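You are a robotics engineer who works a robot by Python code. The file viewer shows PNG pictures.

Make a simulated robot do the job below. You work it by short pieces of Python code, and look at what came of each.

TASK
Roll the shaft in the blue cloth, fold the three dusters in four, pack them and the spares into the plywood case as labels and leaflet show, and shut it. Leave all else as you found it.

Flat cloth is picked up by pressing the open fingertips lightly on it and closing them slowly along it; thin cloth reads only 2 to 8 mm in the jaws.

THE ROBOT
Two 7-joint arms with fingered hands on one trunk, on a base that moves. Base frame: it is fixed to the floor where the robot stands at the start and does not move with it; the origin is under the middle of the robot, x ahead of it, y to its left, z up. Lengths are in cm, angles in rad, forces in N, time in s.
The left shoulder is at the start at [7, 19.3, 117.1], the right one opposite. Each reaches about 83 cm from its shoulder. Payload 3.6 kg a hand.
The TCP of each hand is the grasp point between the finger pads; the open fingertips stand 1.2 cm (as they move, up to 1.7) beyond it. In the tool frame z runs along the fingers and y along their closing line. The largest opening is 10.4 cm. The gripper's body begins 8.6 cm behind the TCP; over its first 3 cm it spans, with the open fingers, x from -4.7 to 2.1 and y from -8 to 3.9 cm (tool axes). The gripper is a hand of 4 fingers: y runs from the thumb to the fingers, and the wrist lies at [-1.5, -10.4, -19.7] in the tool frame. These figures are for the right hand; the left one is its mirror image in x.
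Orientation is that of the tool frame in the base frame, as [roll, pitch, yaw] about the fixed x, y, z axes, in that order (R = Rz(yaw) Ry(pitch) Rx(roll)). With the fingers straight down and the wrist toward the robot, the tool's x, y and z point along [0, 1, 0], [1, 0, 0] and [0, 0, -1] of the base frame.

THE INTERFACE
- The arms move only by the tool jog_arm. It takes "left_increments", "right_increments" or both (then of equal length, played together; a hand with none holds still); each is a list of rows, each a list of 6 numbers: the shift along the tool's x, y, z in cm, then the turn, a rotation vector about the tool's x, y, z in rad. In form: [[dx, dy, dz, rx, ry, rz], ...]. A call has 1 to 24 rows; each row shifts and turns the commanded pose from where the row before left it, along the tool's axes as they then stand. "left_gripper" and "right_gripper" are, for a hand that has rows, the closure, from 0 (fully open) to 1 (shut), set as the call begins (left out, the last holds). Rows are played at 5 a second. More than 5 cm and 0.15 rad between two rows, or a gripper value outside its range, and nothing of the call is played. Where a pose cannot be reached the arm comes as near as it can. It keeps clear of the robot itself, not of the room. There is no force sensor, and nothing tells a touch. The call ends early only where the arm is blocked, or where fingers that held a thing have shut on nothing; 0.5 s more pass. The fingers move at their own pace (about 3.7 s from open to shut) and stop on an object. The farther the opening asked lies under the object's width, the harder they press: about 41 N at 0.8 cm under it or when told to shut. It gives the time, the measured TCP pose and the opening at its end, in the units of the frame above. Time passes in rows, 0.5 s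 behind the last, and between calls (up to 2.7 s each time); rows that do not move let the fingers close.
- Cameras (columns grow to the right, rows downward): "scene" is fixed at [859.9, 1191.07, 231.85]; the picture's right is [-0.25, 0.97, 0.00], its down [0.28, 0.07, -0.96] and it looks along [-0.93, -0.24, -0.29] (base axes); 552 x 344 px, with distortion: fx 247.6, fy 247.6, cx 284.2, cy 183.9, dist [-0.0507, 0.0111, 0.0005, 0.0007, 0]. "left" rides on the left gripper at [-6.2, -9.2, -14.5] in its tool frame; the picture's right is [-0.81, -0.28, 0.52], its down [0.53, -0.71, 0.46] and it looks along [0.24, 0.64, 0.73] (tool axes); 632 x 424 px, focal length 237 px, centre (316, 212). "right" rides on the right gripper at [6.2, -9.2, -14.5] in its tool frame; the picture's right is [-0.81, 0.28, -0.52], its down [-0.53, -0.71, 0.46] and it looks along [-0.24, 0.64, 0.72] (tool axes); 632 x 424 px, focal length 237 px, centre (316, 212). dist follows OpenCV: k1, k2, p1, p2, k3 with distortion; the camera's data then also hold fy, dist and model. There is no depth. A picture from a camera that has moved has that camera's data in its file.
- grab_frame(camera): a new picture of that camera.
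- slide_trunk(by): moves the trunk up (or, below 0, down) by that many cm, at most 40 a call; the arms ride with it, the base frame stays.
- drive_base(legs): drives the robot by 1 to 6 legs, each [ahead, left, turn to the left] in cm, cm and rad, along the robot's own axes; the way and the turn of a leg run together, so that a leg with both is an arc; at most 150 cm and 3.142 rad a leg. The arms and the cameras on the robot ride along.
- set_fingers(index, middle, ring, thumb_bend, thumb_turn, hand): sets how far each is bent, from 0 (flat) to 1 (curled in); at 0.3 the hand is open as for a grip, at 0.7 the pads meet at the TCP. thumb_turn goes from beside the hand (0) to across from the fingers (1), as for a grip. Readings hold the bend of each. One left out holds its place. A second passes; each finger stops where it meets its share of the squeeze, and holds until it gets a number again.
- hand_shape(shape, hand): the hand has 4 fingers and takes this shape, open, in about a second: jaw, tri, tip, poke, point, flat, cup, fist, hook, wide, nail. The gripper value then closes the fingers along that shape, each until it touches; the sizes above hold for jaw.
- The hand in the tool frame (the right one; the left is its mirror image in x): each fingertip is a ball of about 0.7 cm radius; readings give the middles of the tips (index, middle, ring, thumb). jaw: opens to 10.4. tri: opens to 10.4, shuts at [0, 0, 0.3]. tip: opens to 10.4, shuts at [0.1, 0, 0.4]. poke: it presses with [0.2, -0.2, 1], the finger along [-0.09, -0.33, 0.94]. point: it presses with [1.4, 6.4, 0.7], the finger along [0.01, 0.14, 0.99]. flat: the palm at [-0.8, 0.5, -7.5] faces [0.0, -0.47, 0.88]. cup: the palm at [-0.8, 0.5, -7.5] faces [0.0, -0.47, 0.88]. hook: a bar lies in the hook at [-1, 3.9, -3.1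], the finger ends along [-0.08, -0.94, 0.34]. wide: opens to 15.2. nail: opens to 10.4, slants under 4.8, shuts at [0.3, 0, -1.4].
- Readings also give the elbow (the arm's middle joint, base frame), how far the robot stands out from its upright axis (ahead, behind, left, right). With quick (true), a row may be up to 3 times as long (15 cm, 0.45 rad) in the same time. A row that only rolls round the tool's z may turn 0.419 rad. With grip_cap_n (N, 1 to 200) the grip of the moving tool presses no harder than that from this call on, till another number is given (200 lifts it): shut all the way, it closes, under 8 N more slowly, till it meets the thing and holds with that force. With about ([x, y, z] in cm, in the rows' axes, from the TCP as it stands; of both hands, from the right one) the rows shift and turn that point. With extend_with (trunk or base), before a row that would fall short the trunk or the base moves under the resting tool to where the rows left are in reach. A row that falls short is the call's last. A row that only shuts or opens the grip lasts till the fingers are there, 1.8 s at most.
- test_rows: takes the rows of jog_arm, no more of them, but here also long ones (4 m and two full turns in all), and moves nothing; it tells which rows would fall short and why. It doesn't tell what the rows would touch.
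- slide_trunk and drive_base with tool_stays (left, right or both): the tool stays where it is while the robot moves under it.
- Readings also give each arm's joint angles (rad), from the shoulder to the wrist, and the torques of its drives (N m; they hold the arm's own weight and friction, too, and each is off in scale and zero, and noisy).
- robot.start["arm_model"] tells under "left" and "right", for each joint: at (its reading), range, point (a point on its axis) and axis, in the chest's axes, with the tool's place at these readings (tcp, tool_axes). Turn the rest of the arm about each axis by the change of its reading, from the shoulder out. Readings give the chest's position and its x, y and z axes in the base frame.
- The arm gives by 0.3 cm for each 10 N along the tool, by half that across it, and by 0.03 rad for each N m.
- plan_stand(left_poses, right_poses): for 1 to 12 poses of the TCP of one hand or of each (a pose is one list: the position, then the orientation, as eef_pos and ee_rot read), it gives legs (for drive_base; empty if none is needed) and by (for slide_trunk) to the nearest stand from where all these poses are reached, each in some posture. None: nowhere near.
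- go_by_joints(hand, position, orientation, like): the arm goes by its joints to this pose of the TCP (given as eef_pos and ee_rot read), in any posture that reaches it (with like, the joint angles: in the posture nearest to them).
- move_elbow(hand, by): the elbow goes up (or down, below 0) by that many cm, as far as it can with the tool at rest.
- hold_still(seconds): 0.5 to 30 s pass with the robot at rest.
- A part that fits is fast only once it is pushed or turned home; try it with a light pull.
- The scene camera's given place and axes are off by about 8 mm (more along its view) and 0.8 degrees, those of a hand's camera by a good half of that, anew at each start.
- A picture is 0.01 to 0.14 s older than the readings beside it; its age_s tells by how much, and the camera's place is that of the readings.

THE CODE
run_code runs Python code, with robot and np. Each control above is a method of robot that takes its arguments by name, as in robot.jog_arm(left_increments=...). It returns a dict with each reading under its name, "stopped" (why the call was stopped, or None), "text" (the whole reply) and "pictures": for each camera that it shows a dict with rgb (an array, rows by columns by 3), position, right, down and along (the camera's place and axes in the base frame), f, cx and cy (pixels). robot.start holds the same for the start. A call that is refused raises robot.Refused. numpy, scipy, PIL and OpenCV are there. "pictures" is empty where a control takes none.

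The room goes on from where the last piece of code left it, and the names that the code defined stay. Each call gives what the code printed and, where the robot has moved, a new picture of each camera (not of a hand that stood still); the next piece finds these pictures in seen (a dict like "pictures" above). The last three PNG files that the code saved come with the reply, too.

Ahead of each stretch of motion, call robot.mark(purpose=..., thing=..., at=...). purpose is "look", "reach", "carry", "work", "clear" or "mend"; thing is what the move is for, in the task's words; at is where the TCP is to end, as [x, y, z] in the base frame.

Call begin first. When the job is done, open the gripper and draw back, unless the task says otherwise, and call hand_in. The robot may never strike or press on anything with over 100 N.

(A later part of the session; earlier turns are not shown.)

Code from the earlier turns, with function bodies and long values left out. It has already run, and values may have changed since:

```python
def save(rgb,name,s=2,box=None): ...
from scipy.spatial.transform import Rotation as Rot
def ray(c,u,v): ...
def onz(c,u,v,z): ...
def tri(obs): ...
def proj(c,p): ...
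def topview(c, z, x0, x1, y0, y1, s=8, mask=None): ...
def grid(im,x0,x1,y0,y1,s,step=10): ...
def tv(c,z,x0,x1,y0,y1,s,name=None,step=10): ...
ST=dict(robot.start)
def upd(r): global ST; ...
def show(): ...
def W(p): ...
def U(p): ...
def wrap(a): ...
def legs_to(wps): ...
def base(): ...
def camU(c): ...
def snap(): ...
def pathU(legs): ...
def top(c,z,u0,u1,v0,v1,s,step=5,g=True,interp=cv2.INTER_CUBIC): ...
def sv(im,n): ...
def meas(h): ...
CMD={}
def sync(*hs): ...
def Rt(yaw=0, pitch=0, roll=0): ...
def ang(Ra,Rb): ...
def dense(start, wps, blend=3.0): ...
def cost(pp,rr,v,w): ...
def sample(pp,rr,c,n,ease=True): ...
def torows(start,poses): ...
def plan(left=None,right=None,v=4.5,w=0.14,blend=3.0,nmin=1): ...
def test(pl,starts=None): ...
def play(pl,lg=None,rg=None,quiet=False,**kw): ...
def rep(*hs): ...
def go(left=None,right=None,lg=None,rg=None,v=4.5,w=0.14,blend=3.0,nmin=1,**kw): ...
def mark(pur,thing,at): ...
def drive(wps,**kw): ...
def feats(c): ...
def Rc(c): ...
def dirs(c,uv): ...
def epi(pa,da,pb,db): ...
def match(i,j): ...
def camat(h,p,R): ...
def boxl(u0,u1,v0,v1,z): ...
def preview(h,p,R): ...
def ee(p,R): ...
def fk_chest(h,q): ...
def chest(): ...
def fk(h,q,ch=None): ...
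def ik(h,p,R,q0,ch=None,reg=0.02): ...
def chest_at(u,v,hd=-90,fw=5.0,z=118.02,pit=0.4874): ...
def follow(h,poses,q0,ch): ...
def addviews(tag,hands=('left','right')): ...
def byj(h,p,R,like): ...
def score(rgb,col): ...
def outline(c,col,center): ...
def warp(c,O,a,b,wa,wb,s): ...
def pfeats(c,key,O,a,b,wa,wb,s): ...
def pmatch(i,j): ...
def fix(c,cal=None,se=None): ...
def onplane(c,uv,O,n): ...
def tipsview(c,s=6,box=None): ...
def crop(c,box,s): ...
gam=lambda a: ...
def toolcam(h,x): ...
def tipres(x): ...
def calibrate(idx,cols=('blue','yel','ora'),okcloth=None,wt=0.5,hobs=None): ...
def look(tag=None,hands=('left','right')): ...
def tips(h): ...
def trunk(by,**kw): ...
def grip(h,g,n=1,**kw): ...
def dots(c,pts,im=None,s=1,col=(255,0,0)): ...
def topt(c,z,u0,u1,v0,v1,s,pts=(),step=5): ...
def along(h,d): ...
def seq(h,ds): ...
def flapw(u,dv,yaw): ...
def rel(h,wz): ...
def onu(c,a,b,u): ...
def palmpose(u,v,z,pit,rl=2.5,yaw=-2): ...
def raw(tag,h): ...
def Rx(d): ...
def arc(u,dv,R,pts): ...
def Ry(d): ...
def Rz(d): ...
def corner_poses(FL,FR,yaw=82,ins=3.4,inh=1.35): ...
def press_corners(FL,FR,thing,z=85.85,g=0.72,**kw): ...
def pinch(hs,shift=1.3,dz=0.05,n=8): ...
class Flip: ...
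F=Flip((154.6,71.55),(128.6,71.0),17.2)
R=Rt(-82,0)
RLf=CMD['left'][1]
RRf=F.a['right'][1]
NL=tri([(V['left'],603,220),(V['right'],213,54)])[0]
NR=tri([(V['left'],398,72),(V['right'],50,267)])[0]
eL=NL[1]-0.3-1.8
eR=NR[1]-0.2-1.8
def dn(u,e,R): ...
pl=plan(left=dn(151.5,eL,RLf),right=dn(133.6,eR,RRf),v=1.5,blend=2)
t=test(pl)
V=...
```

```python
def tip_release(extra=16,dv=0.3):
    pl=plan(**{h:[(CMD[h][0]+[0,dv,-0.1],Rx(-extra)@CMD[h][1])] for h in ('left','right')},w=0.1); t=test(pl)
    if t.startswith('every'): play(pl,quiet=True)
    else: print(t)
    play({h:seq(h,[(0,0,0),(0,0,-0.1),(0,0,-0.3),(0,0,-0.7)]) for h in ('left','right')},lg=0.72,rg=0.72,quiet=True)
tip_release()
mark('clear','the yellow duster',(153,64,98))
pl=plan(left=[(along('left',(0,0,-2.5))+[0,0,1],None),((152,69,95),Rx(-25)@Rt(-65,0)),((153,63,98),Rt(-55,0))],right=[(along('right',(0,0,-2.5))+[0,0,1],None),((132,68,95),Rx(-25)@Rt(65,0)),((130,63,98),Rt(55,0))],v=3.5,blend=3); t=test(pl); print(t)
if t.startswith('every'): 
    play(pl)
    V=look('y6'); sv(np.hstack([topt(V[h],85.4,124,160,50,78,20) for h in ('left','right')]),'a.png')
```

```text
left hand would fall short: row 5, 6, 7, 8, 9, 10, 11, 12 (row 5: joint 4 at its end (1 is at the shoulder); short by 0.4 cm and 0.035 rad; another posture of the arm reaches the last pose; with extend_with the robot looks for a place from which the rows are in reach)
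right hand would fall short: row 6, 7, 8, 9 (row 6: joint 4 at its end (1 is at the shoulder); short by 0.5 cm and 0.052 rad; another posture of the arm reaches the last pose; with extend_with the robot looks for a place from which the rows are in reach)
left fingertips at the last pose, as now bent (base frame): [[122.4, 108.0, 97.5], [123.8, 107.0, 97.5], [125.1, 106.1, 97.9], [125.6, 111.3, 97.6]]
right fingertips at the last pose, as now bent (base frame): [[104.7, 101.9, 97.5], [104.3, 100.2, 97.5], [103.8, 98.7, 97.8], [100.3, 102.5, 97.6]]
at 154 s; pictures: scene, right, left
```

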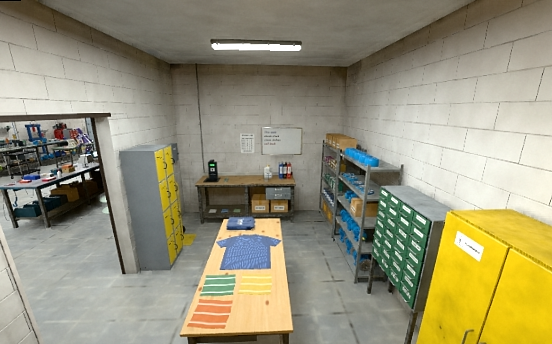

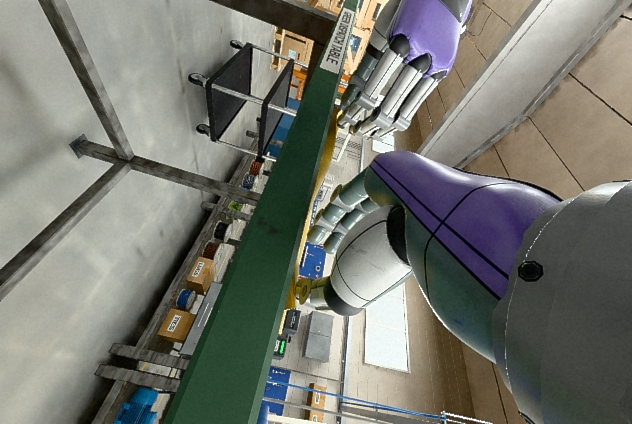

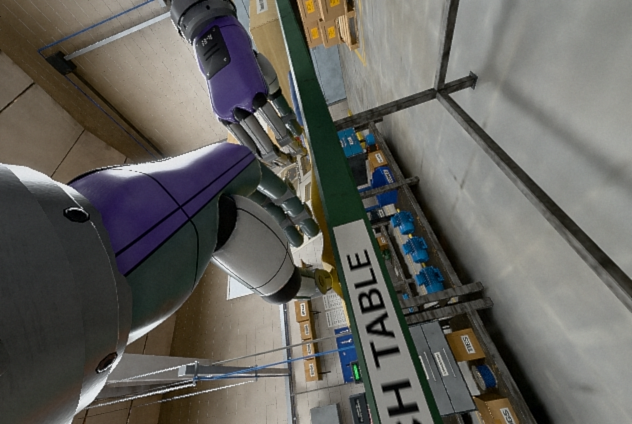

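```python
def retreat(uL,uR,vv=58,z=97):
    pL=along('left',(0,0,-2))+[0,0,0.8]; pR=along('right',(0,0,-2))+[0,0,0.8]
    pl=plan(left=[(pL,None),((pL[0]+1,pL[1]-3,91.5),Rx(-48)@Rt(-80,0)),((uL,vv,z),Rx(-8)@Rt(-60,0))],right=[(pR,None),((pR[0]-1,pR[1]-3,91.5),Rx(-48)@Rt(80,0)),((uR,vv,z),Rx(-8)@Rt(60,0))],v=3.5,blend=3); t=test(pl)
    if t.startswith('every'): play(pl); return True
    print(t); return False
if retreat(153,130):
    V=look('y6'); sv(np.hstack([topt(V[h],85.4,124,160,50,78,20) for h in ('left','right')]),'a.png')
```

```text
left at [153.06  57.96  96.96] err [ 0.06 -0.04 -0.04] rot err [0.    0.001 0.   ] w 2.9 q [ 0.82  0.66 -0.45  2.07  1.01 -1.37 -0.31] elb [179.  85. 103.]
right at [130.04  57.96  96.92] err [ 0.04 -0.04 -0.08] rot err [ 0.005 -0.003  0.003] w 2.86 q [ 0.85  0.7  -0.49  2.06  1.05 -1.33 -0.3 ] elb [103.  85. 104.]
at 157 s; pictures: scene, right, left, a.png
```

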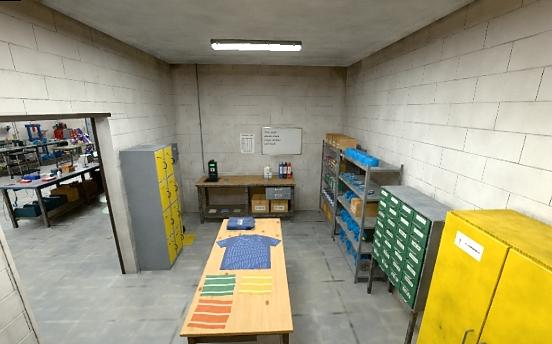

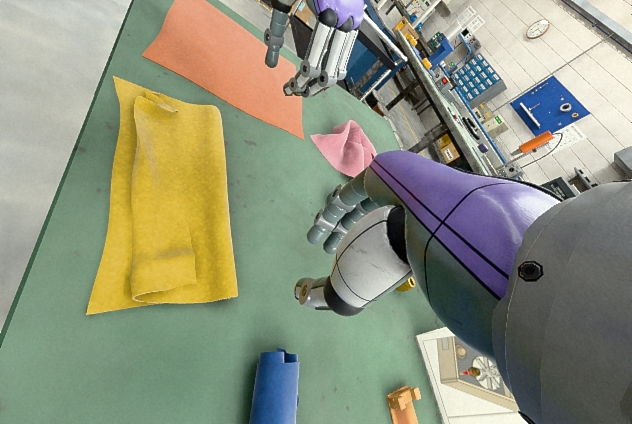

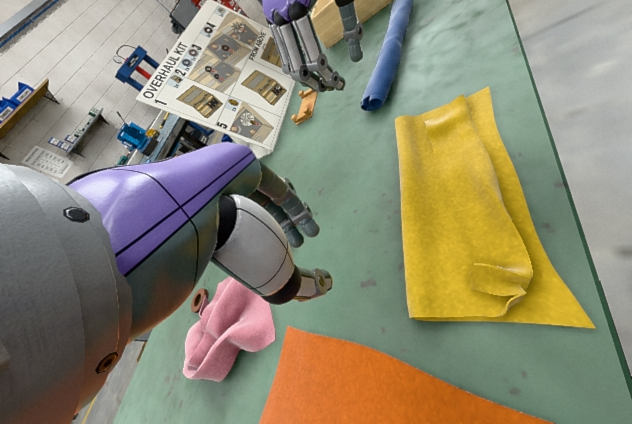

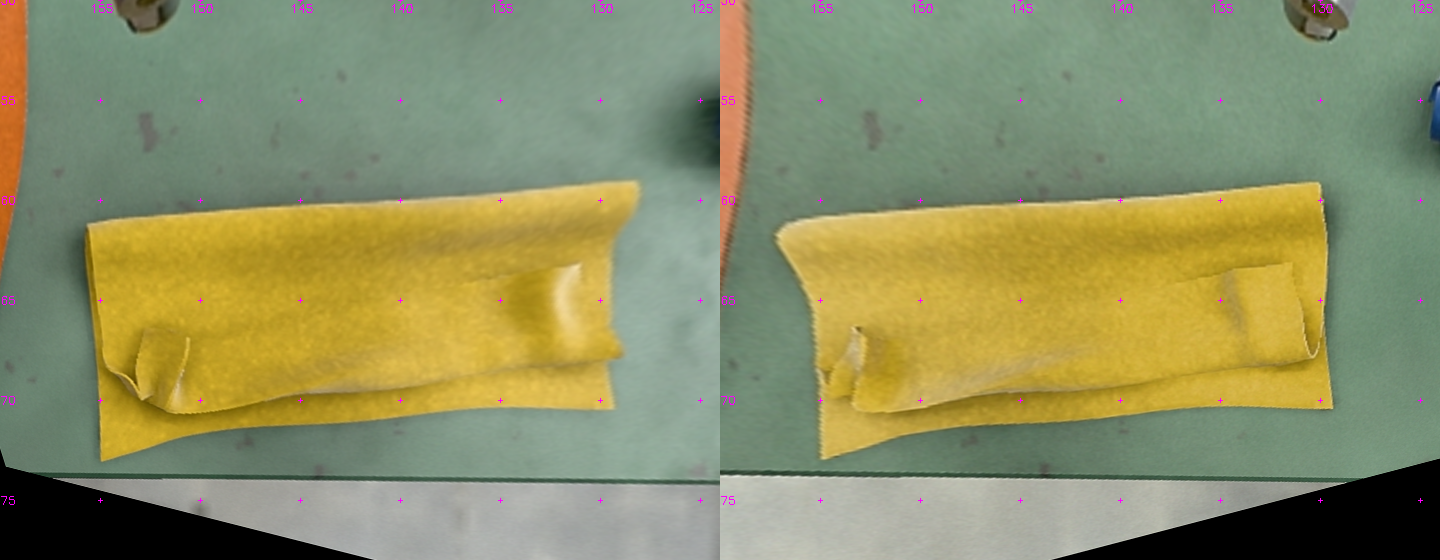

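```python
a=4.5; e=np.array([np.cos(np.radians(a)),np.sin(np.radians(a))]); n=np.array([-e[1],e[0]]); m=np.array([142.3,60.15])+1.1*n
RL,RR=Rt(a-5,0),Rt(a+5,0); pL,pR=m+9.3*e,m-9.3*e
mark('mend','the yellow duster',(*pL,86.3))
pl=plan(left=[((*pL,90),RL),((*pL,86.35),RL)],right=[((*pR,90),RR),((*pR,86.35),RR)],v=2.2,blend=2); t=test(pl); print(t)
if t.startswith('every'):
    play(pl,lg=0.76,rg=0.76); T=np.vstack([tips('left'),tips('right')]); print(T.round(2).tolist())
    V=look('y7'); sv(np.hstack([topt(V[h],85.4,124,160,50,78,20,T) for h in ('left','right')]),'a.png')
```

```text
every row is in reach
left fingertips at the last pose, as now bent (base frame): [[123.2, 105.6, 85.8], [124.8, 106.2, 85.8], [126.4, 106.7, 86.2], [122.4, 110.1, 85.9]]
right fingertips at the last pose, as now bent (base frame): [[107.6, 98.8, 85.8], [106.1, 98.0, 85.8], [104.7, 97.3, 86.1], [105.0, 102.4, 85.9]]
left at [151.53  61.94  86.29] err [ 0.05 -0.04 -0.06] rot err [-0.006  0.    -0.004] w 2.56 q [ 0.48  0.38 -0.57  2.16  0.   -1.52  0.66] elb [171.  93.  96.]
right at [132.97  60.54  86.3 ] err [ 0.03  0.02 -0.05] rot err [ 0.001  0.002 -0.001] w 2.46 q [ 0.56  0.42 -0.61  2.1   0.14 -1.45  0.58] elb [111.  91.  97.]
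[[150.95, 59.93, 85.9], [152.56, 59.93, 85.85], [154.17, 59.91, 86.29], [151.63, 63.9, 85.96], [133.88, 58.76, 85.87], [132.17, 58.36, 85.91], [130.64, 58.06, 86.18], [132.54, 62.49, 86.04]]
at 159 s; pictures: scene, right, left, a.png
```

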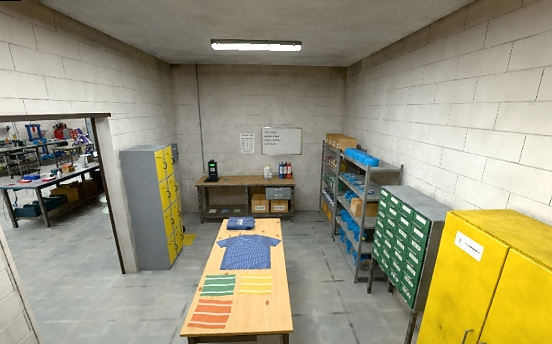

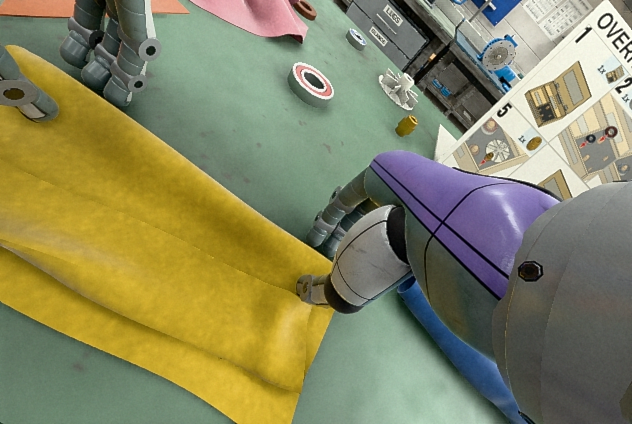

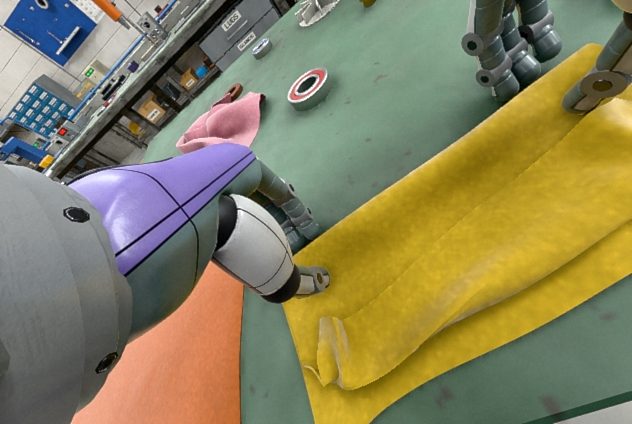

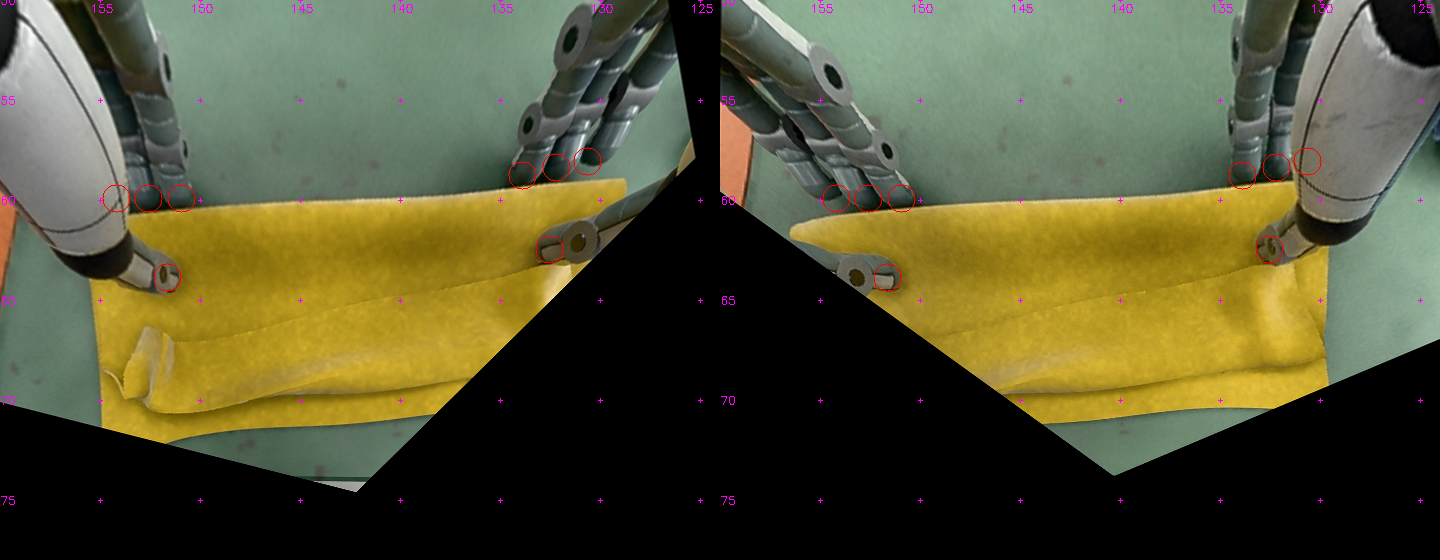

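```python
def pinch(hs,shift=1.3,dz=0.05,n=8,cap=15):
    ds=[(0,shift*min(1,k/6.5),dz) for k in (0.5,1.5,2.7,3.9,5.1,6.3,6.5,6.5,6.5,6.5)[:n]]
    r=play({h:seq(h,ds) for h in hs},lg=1 if 'left' in hs else None,rg=1 if 'right' in hs else None,grip_cap_n=cap)
    for h in hs: print(h,ST[h+'_fingertips'])
mark('mend','the yellow duster',(151,47,99.5))
pinch(('left','right'),shift=0.8,dz=0.15,n=7)
uc=142.0
pl=plan(left=[(CMD['left'][0]+[0,0,3],None),((uc+9.2,56,97),Rt(-5,5)),((uc+9.2,47,99.6),Rt(-5,10))],right=[(CMD['right'][0]+[0,0,3],None),((uc-9.2,56,97),Rt(5,5)),((uc-9.2,47,99.6),Rt(5,10))],v=2,blend=3); t=test(pl); print(t)
if t.startswith('every'):
    play(pl); print(ST['left_fingertips'],ST['right_fingertips'])
    V=look('y8'); sv(np.hstack([crop(V['left'],(260,60,600,424),2.4),crop(V['right'],(40,60,380,424),2.4)]),'a.png')
```

```text
left at [151.48  61.24  86.32] err [0.   0.06 0.12] rot err [-0.004  0.002 -0.005] w 0.0 q [ 0.49  0.37 -0.56  2.13  0.02 -1.52  0.65] elb [171.  92.  96.]
right at [133.05  59.76  86.32] err [-0.02  0.03  0.12] rot err [-0.    -0.    -0.001] w 0.0 q [ 0.58  0.41 -0.61  2.07  0.15 -1.44  0.57] elb [111.  90.  97.]
left [[-0.71, 0.43, 0.46], [1.18, 0.17, 0.38], [2.68, -0.06, -0.01], [0.05, -0.77, 0.36]]
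right [[0.75, 0.29, 0.37], [-1.1, 0.26, 0.57], [-2.72, -0.13, 0.0], [0.12, -1.06, 0.36]]
every row is in reach
left fingertips at the last pose, as now bent (base frame): [[127.1, 93.1, 99.2], [128.9, 93.7, 99.2], [130.3, 94.3, 99.5], [127.5, 94.5, 99.0]]
right fingertips at the last pose, as now bent (base frame): [[110.7, 87.5, 99.1], [109.2, 86.9, 99.0], [107.8, 86.7, 99.5], [109.9, 88.6, 99.0]]
left at [151.21  47.03  99.53] err [ 0.01  0.03 -0.07] rot err [-0.002  0.002 -0.   ] w 0.0 q [ 0.93  0.26 -0.46  1.89  0.18 -1.53  0.46] elb [168.  80. 101.]
right at [132.85  46.98  99.48] err [ 0.05 -0.02 -0.12] rot err [0.002 0.002 0.   ] w 0.0 q [ 0.96  0.28 -0.52  1.88  0.19 -1.53  0.5 ] elb [115.  80. 101.]
[[-0.66, 0.51, 0.38], [1.18, 0.17, 0.38], [2.68, -0.06, -0.01], [0.02, -0.78, 0.32]] [[0.27, 0.32, 0.37], [-1.38, 0.18, 0.44], [-2.72, -0.13, 0.0], [0.03, -1.11, 0.28]]
at 166 s; pictures: scene, right, left, a.png
```

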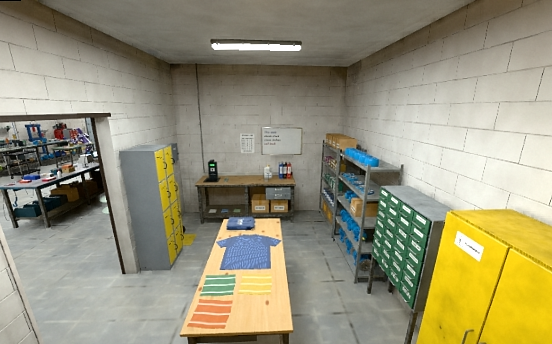

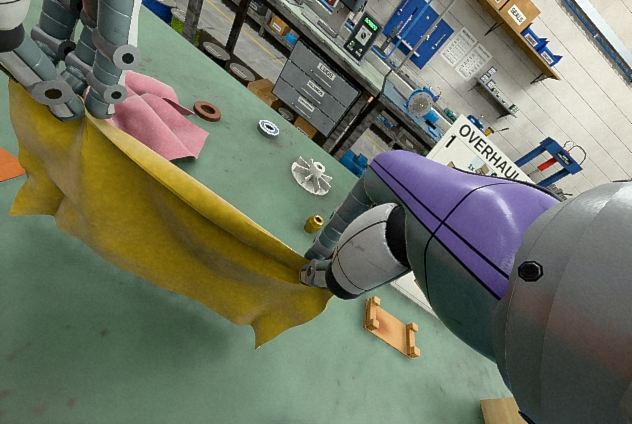

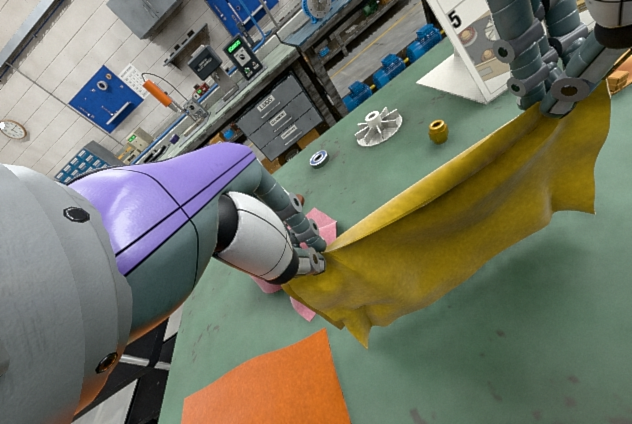

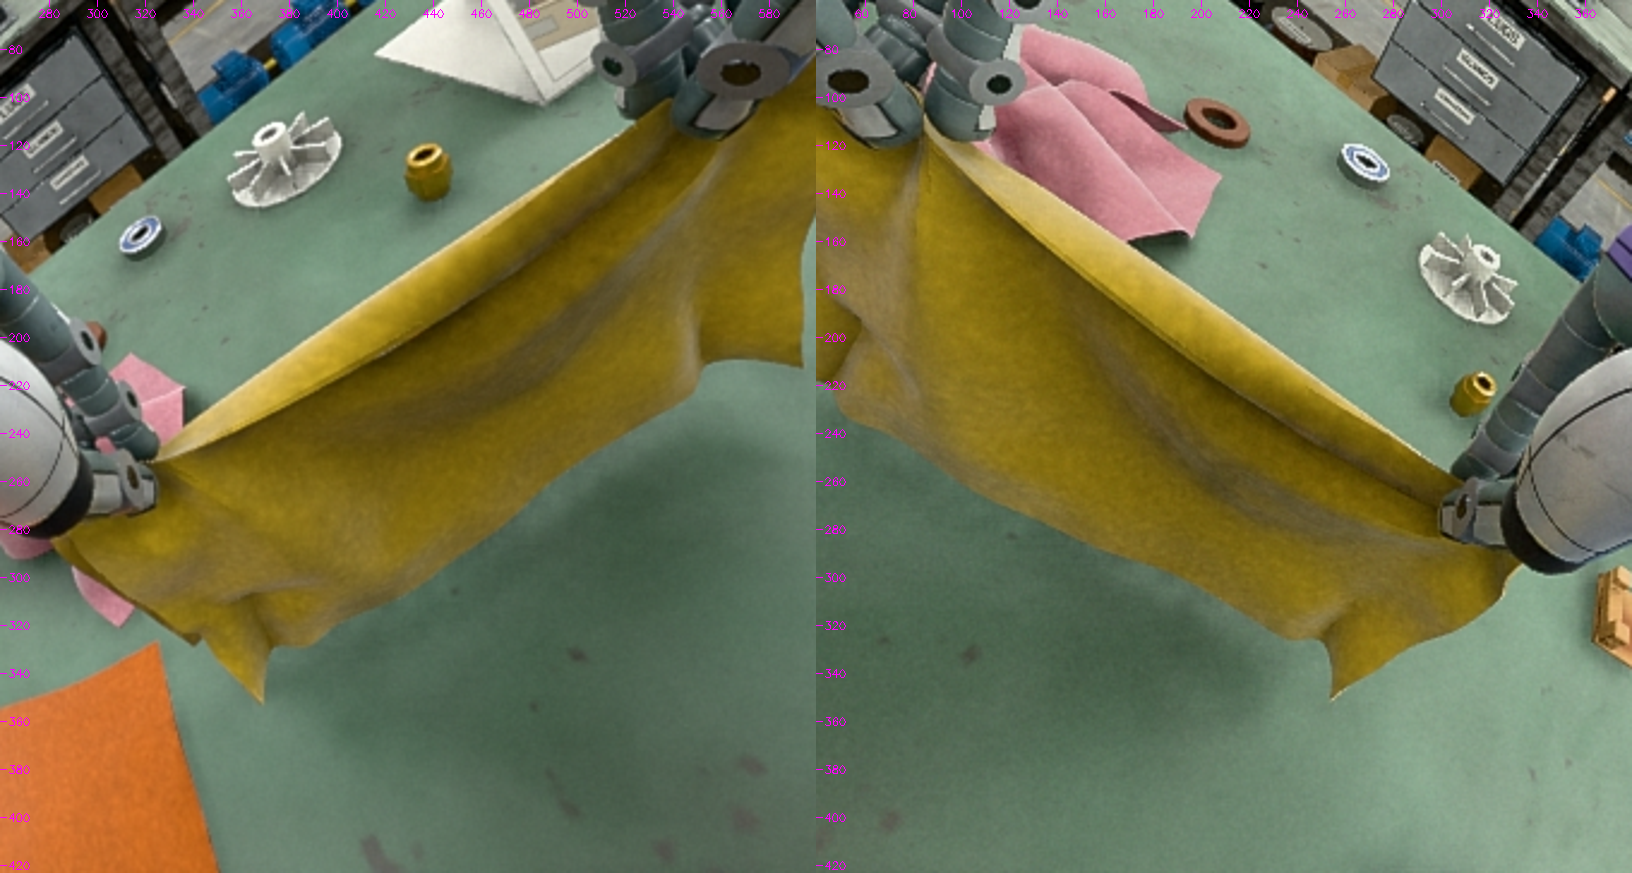

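```python
l,r_=V['left'],V['right']
print(tri([(l,367.5,351.5),(r_,9.5,213)]),tri([(l,594,213),(r_,255,350.5)]))
o,d=ray(l,340,327); print([(o+d*(z-o[2])/d[2]).round(1).tolist() for z in (86,87,88,89,90)])
sv(crop(l,(270,260,400,370),8),'a.png')
```

```text
(array([153.71,  50.53,  87.97]), [0.25, 0.25]) (array([130.77,  49.79,  86.83]), [0.02, 0.02])
[[156.3, 46.4, 86.0], [155.9, 46.9, 87.0], [155.5, 47.4, 88.0], [155.1, 47.9, 89.0], [154.7, 48.4, 90.0]]
at 166 s; pictures: a.png
```

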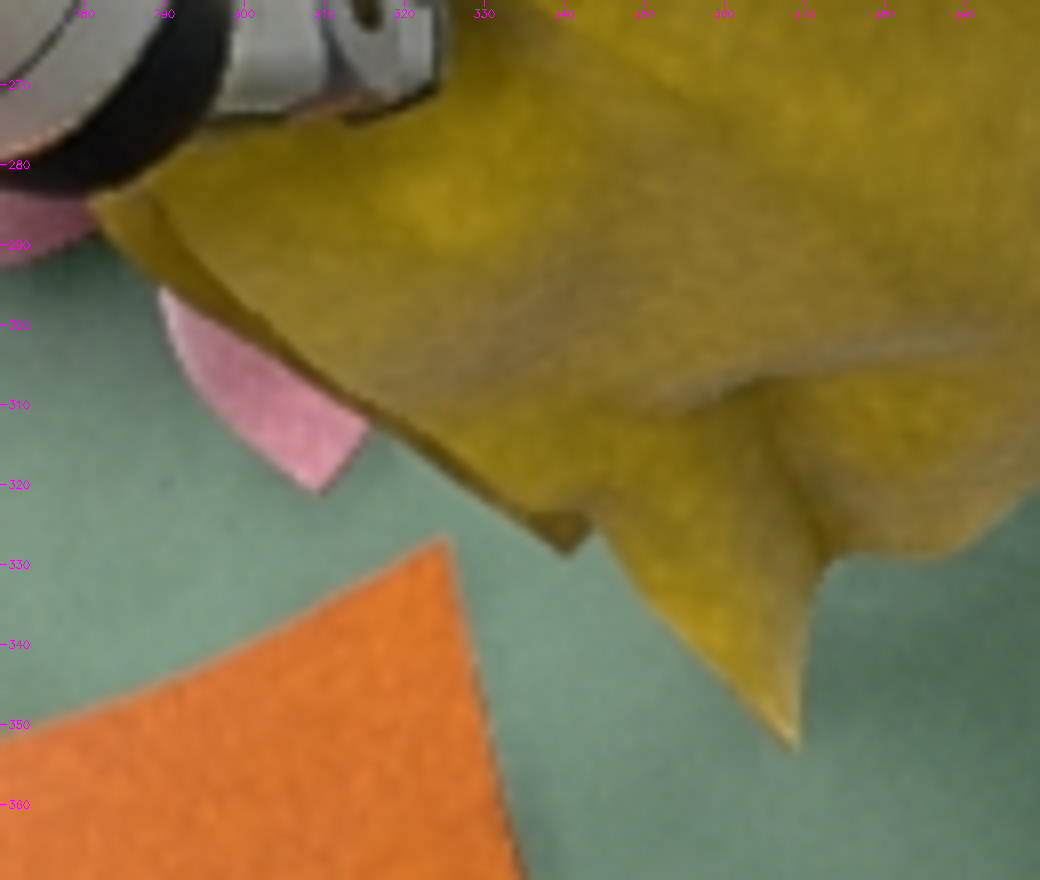

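```python
def laydown_wps(p0,d,R,Lh=11.8,t0=0,t1=30,over=2.0,zend=87.2,zs=85.0):
    # p0: xy where the hems touch; d: unit direction of travel; the hand leans into the travel by t
    d=np.array(d,float); p0=np.array(p0,float); ax=np.array([-d[1],d[0],0])
    T=lambda t:Rot.from_rotvec(ax*np.radians(t)).as_matrix()@R
    zt=zs+0.4+Lh; tot=zt-zend+over+1
    return [((*(p0-d*0.5),zt+1.5),T(t0)),((*(p0+d*2.5),zt-0.8),T(t0+(t1-t0)*.2)),((*(p0+d*(tot-1)),zend+0.8),T(t0+(t1-t0)*.93)),((*(p0+d*tot),zend),T(t1))]
wl=laydown_wps((uc+9.2,63),(0,-1),Rt(-5,0),Lh=12.3,t1=25); wr=laydown_wps((uc-9.2,63),(0,-1),Rt(5,0),Lh=12.3,t1=25)
print([(np.round(p,1),R[:,2].round(2)) for p,R in wl])
pl=plan(left=wl,right=wr,v=1.6,blend=1.5); print(test(pl))
wl2=laydown_wps((uc+9.2,47),(0,1),Rt(-5,0),Lh=12.3,t0=10,t1=30,over=4); wr2=laydown_wps((uc-9.2,47),(0,1),Rt(5,0),Lh=12.3,t0=10,t1=30,over=4)
print(test(plan(left=wl2,right=wr2,v=1.6,blend=1.5)))
```

```text
[(array([151.2,  63.5,  99.2]), array([ 0.,  0., -1.])), (array([151.2,  60.5,  96.9]), array([ 0.  ,  0.09, -1.  ])), (array([151.2,  50.5,  88. ]), array([ 0.  ,  0.39, -0.92])), (array([151.2,  49.5,  87.2]), array([ 0.  ,  0.42, -0.91]))]
every row is in reach
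left fingertips at the last pose, as now bent (base frame): [[126.4, 95.6, 86.6], [128.0, 96.3, 86.6], [129.5, 96.7, 87.0], [126.7, 96.9, 87.2]]
right fingertips at the last pose, as now bent (base frame): [[109.7, 90.0, 86.6], [108.2, 89.5, 86.5], [106.9, 89.0, 87.0], [109.0, 91.1, 87.3]]
every row is in reach
left fingertips at the last pose, as now bent (base frame): [[122.2, 107.6, 87.0], [123.9, 108.3, 86.9], [125.3, 109.0, 87.2], [122.6, 108.9, 86.4]]
right fingertips at the last pose, as now bent (base frame): [[105.6, 102.0, 86.9], [104.2, 101.4, 86.8], [102.7, 101.3, 87.1], [104.9, 103.0, 86.3]]
at 167 s; pictures: scene
```

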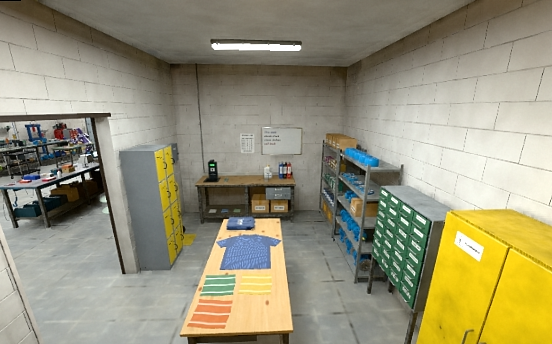

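```python
def iron(hs,d,g=0.75,dist=2.6,dz=0.0):
    d=np.array([d[0],d[1],0.]); pl={}
    for h in hs:
        p,R=CMD[h]; pl[h]=[(p+d*dist*f+[0,0,dz*min(1,f*2+.3)],R) for f in (0,0,0.1,0.3,0.55,0.8,1.0)]
    return play(pl,lg=g if 'left' in hs else None,rg=g if 'right' in hs else None,quiet=True)
for v0 in (66,65,64,63):
    wl=laydown_wps((uc+9.2,v0),(0,-1),Rt(-5,0),Lh=12.3,t1=25,zend=86.9); wr=laydown_wps((uc-9.2,v0),(0,-1),Rt(5,0),Lh=12.3,t1=25,zend=86.9)
    wl[0]=(np.array(wl[0][0])+[0,0,0.6],wl[0][1]); wr[0]=(np.array(wr[0][0])+[0,0,0.6],wr[0][1])
    pl=plan(left=wl,right=wr,v=1.6,blend=1.0); t=test(pl)
    if t.startswith('every'): break
print(v0,t)
mark('work','the yellow duster',wl[-1][0])
play(pl)
V=look('y9'); sv(np.hstack([topt(V[h],85.4,124,160,44,76,20) for h in ('left','right')]),'a.png')
```

```text
66 every row is in reach
left fingertips at the last pose, as now bent (base frame): [[125.5, 98.2, 86.3], [127.1, 98.9, 86.3], [128.6, 99.3, 86.7], [125.8, 99.4, 86.9]]
right fingertips at the last pose, as now bent (base frame): [[108.8, 92.6, 86.3], [107.4, 92.1, 86.2], [106.1, 91.6, 86.7], [108.1, 93.6, 87.0]]
left at [151.19  52.21  86.83] err [-0.01  0.01 -0.07] rot err [ 0.004 -0.001 -0.002] w 0.0 q [ 1.01  0.22 -0.54  1.43  0.45 -1.7   0.43] elb [166.  78. 102.]
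right at [132.84  52.2   86.82] err [ 0.04  0.   -0.08] rot err [-0.003  0.001  0.   ] w 0.0 q [ 1.02  0.22 -0.58  1.43  0.48 -1.68  0.46] elb [117.  78. 102.]
at 174 s; pictures: scene, right, left, a.png
```

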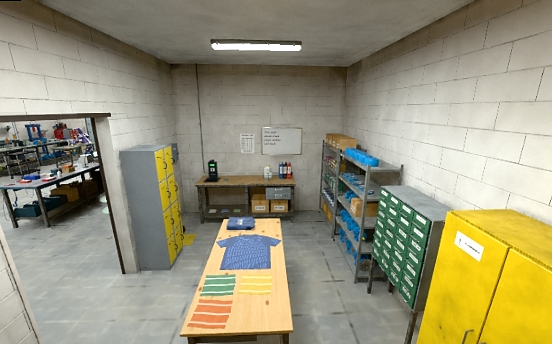

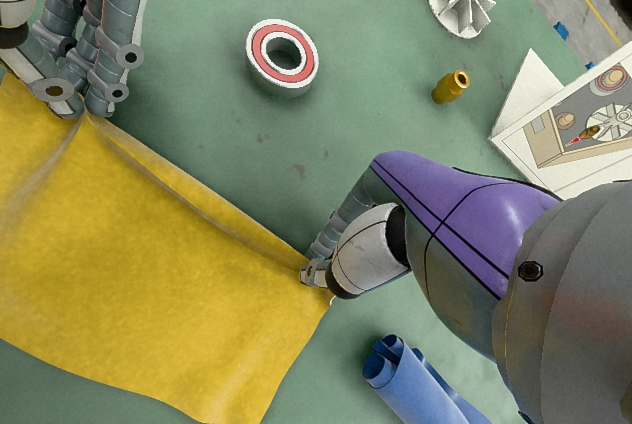

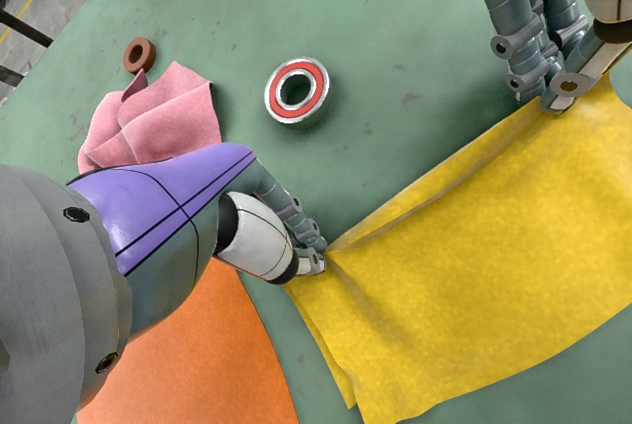

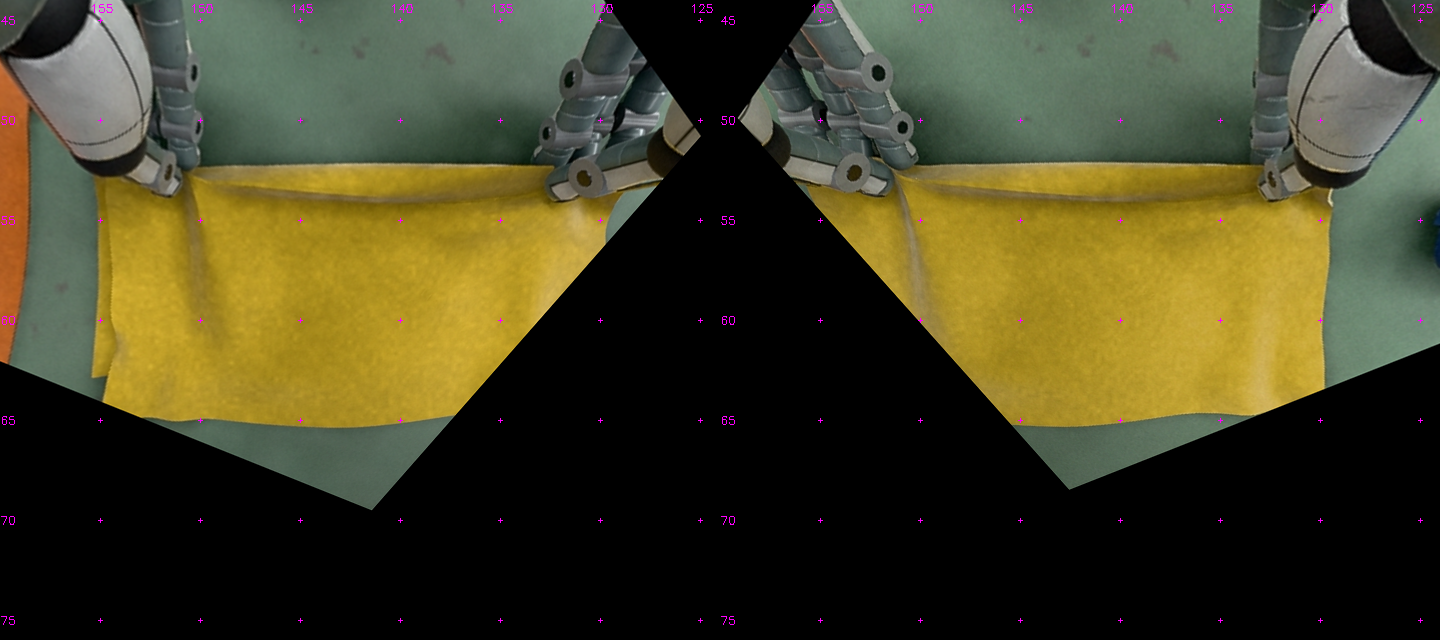

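```python
mark('clear','the yellow duster',(152,54,96))
iron(('left','right'),(0,-1),dz=0.1)
pl=plan(left=[(CMD['left'][0]+[0,0,3],None),((152,54,96),Rt(-25,0))],right=[(CMD['right'][0]+[0,0,3],None),((131,54,96),Rt(25,0))],v=3.5,blend=2); t=test(pl); print(t)
if t.startswith('every'):
    play(pl)
    V=look('y10'); sv(np.hstack([topt(V[h],85.4,124,160,44,76,20) for h in ('left','right')]),'a.png')
    sv(np.hstack([crop(V['left'],(300,80,632,424),2.4),crop(V['right'],(0,80,332,424),2.4)]),'b.png')
```

```text
every row is in reach
left fingertips at the last pose, as now bent (base frame): [[125.3, 98.6, 95.5], [127.0, 98.4, 95.5], [128.7, 98.3, 95.9], [126.4, 102.6, 95.6]]
right fingertips at the last pose, as now bent (base frame): [[108.1, 92.7, 95.5], [106.9, 91.5, 95.6], [105.7, 90.2, 95.9], [104.8, 95.2, 95.6]]
left at [151.94  54.04  95.96] err [-0.06  0.04 -0.04] rot err [-0.008 -0.004 -0.005] w 2.66 q [ 0.88  0.48 -0.52  2.    0.58 -1.53  0.28] elb [174.  82. 102.]
right at [131.04  53.99  95.9 ] err [ 0.04 -0.01 -0.1 ] rot err [-0.002  0.001  0.   ] w 2.55 q [ 0.91  0.52 -0.55  2.    0.61 -1.5   0.31] elb [108.  82. 102.]
at 178 s; pictures: scene, right, left, a.png, b.png
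```

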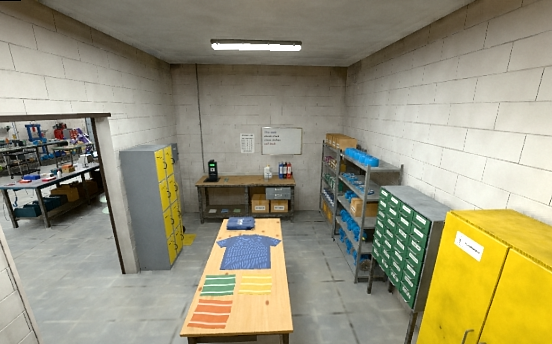

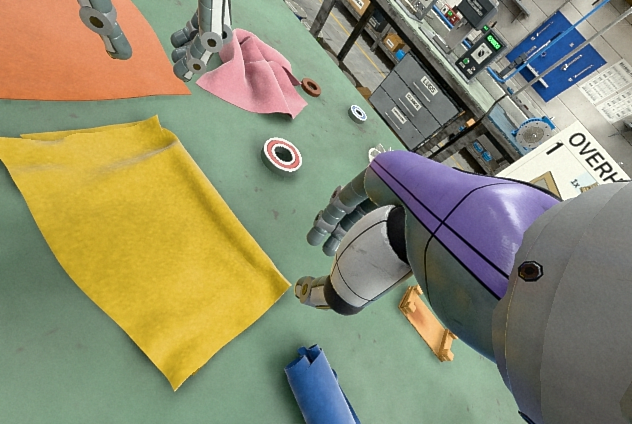

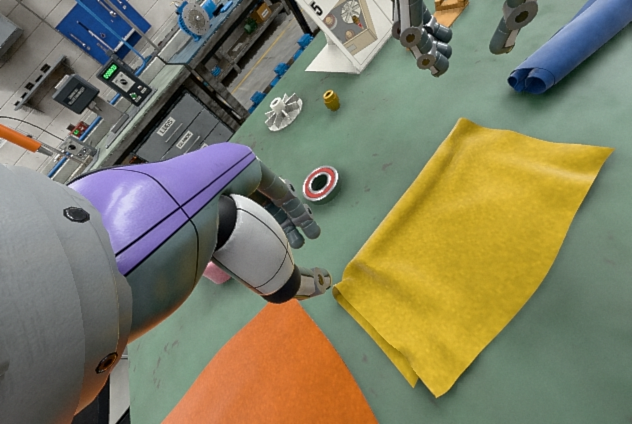

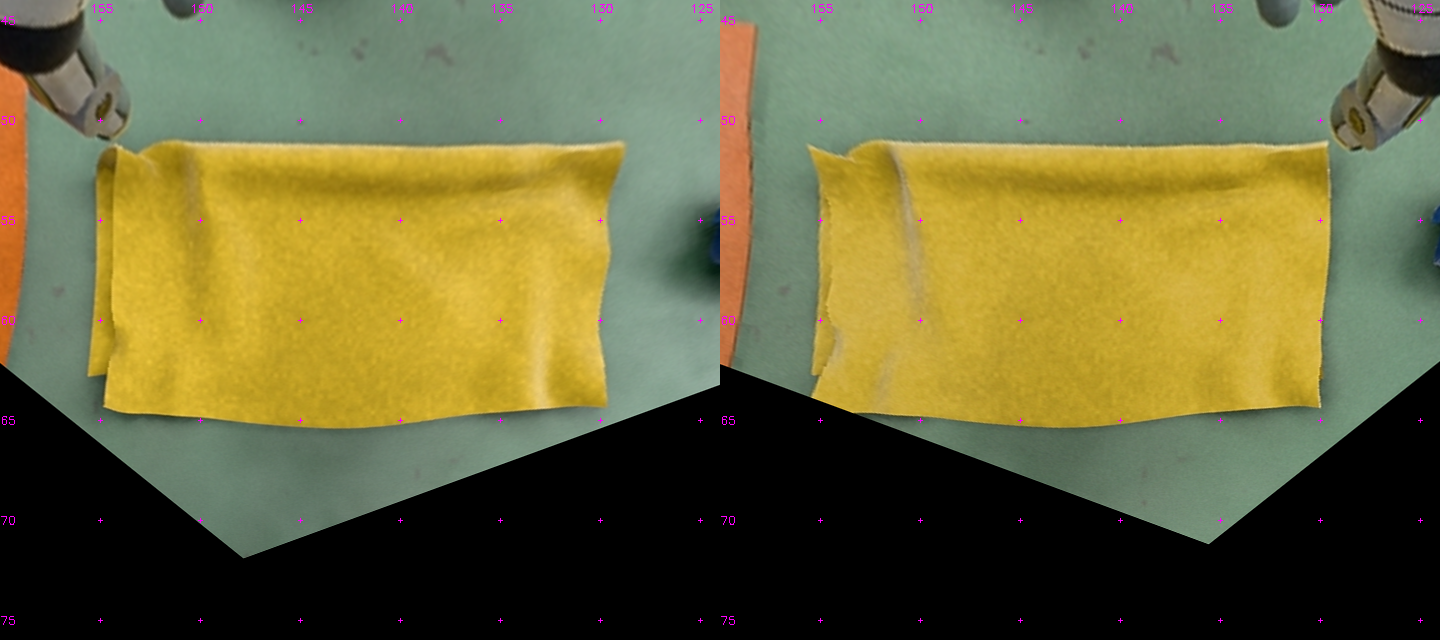

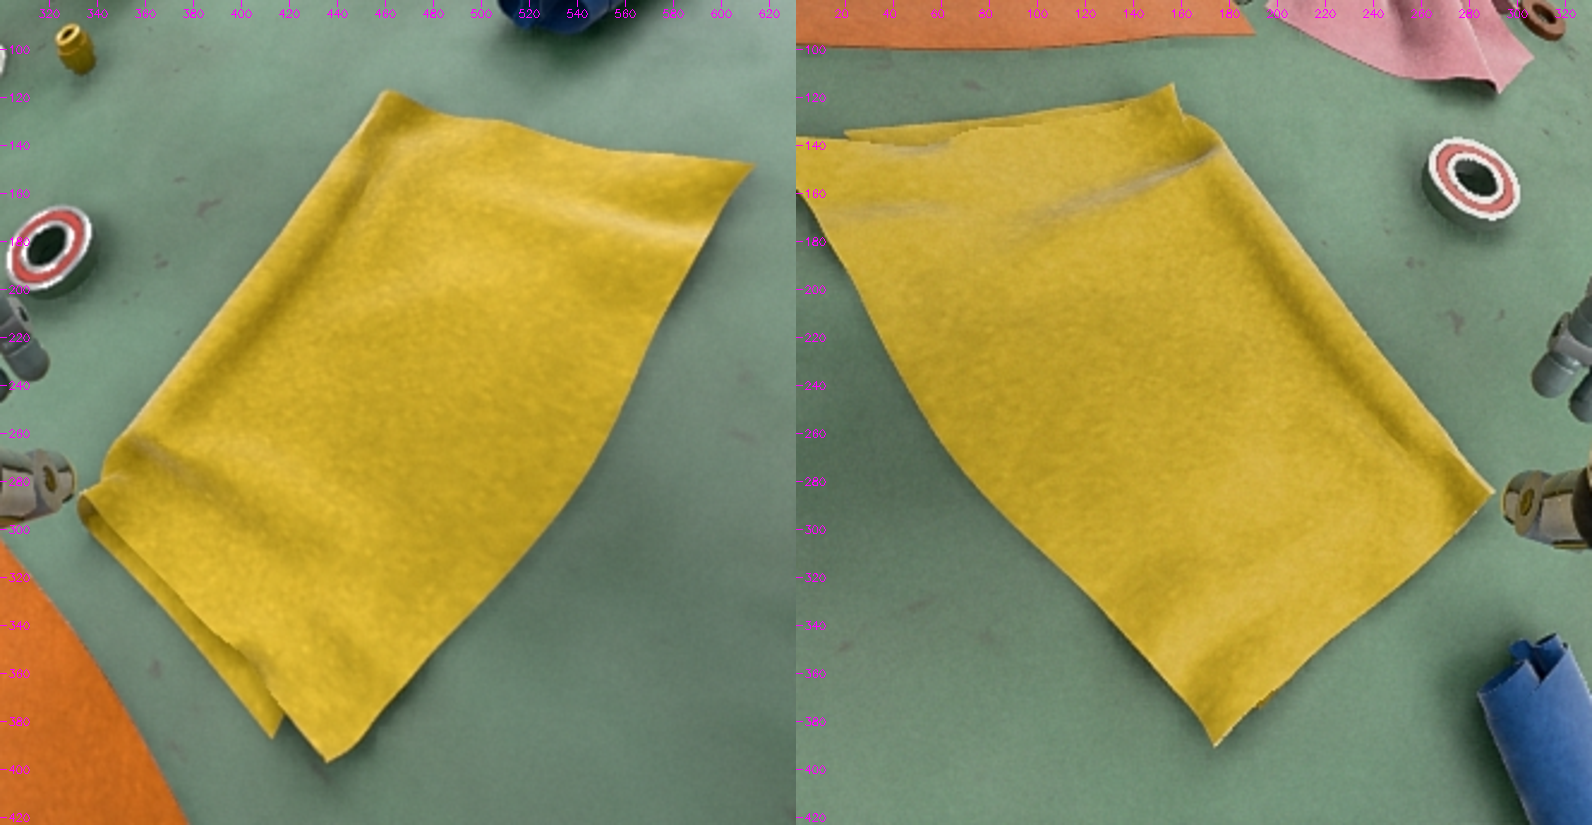

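```python
mark('reach','the yellow duster',(142.4,58.8,86))
R=Rt(90,0)
pl=plan(left=[((160,58,97),Rt(-45,8))],right=[((142.4,58.8,90),R),((142.4,58.8,85.95),R)],v=2.2,blend=2); t=test(pl); print(t)
if t.startswith('every'):
    play(pl,rg=0.655); print(tips('right').round(2).tolist())
    mark('work','the yellow duster',(143.5,64,99.6))
    pinch(('right',),shift=0,dz=0.08,n=8)
    V=look('y11'); sv(np.hstack([crop(V['left'],(300,80,632,424),2.4),crop(V['right'],(60,80,392,424),2.4)]),'b.png')
```

```text
every row is in reach
left fingertips at the last pose, as now bent (base frame): [[131.0, 105.4, 96.8], [132.5, 104.6, 96.8], [134.0, 103.9, 97.2], [133.3, 108.8, 96.3]]
right fingertips at the last pose, as now bent (base frame): [[117.2, 103.2, 85.5], [117.8, 101.5, 85.5], [118.4, 100.0, 85.9], [113.5, 101.3, 85.6]]
left at [160.    58.04  96.89] err [ 0.    0.04 -0.11] rot err [-0.001 -0.004  0.001] w 2.66 q [ 0.63  0.79 -0.23  2.08  1.1  -1.24 -0.21] elb [183.  90. 104.]
right at [142.53  58.76  86.28] err [ 0.13 -0.04  0.33] rot err [-0.003  0.    -0.001] w 3.52 q [ 1.    0.35 -0.82  1.56  1.17 -1.32 -0.81] elb [114.  79. 102.]
[[144.94, 59.38, 85.85], [145.05, 57.6, 85.87], [145.04, 55.96, 86.32], [139.84, 58.67, 85.97]]
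right at [142.5   58.72  86.33] err [ 0.1  -0.08  0.46] rot err [-0.005  0.002 -0.001] w 0.0 q [ 1.    0.35 -0.82  1.56  1.16 -1.32 -0.81] elb [114.  79. 102.]
right [[0.86, -0.06, 0.32], [-1.17, 0.29, 0.42], [-2.8, 0.04, 0.02], [0.04, -1.21, 0.35]]
at 185 s; pictures: scene, right, left, b.png
```

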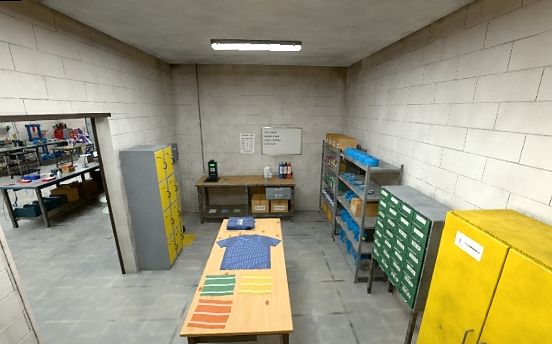

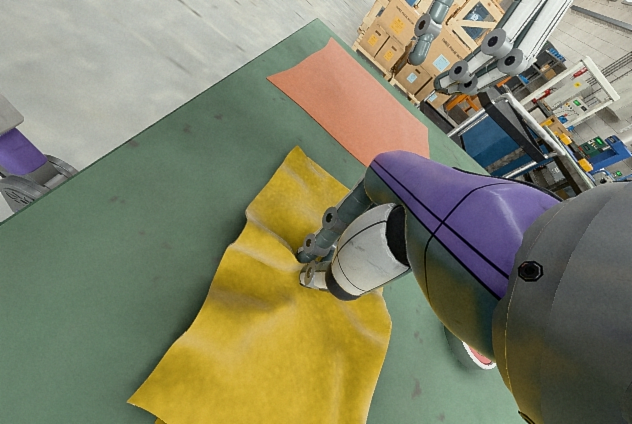

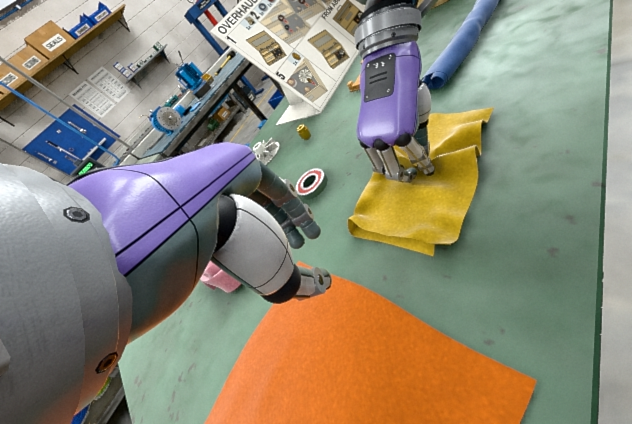

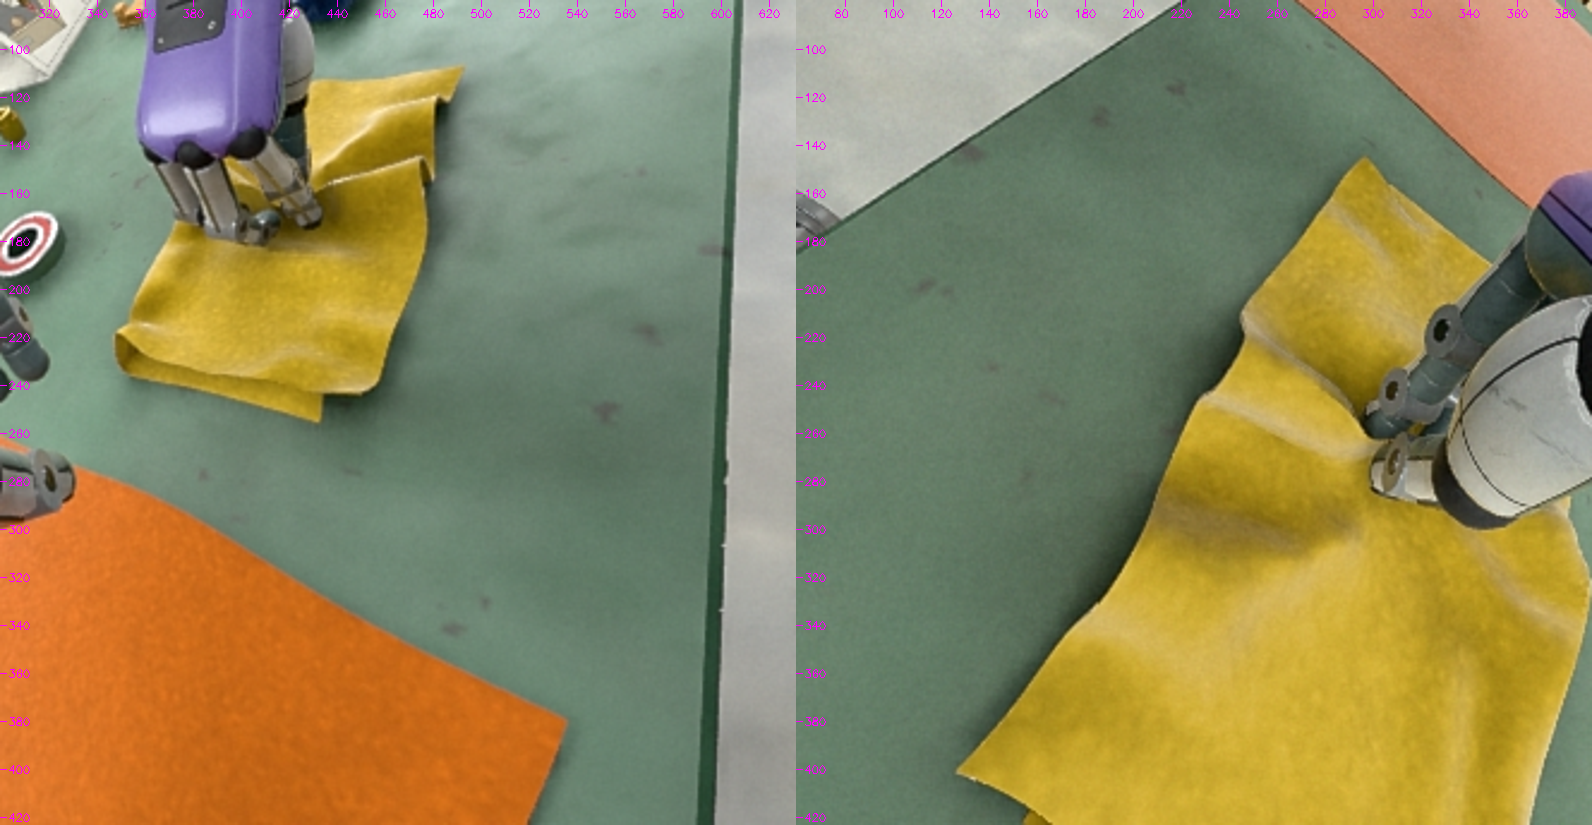

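```python
sv(np.hstack([topt(raw('y10','left'),85.3,124,160,44,76,20),topt(V['left'],85.3,124,160,44,76,20)]),'a.png'); sv(topt(V['right'],85.3,124,160,44,76,20),'b.png')
```

```text
at 185 s; pictures: a.png, b.png
```

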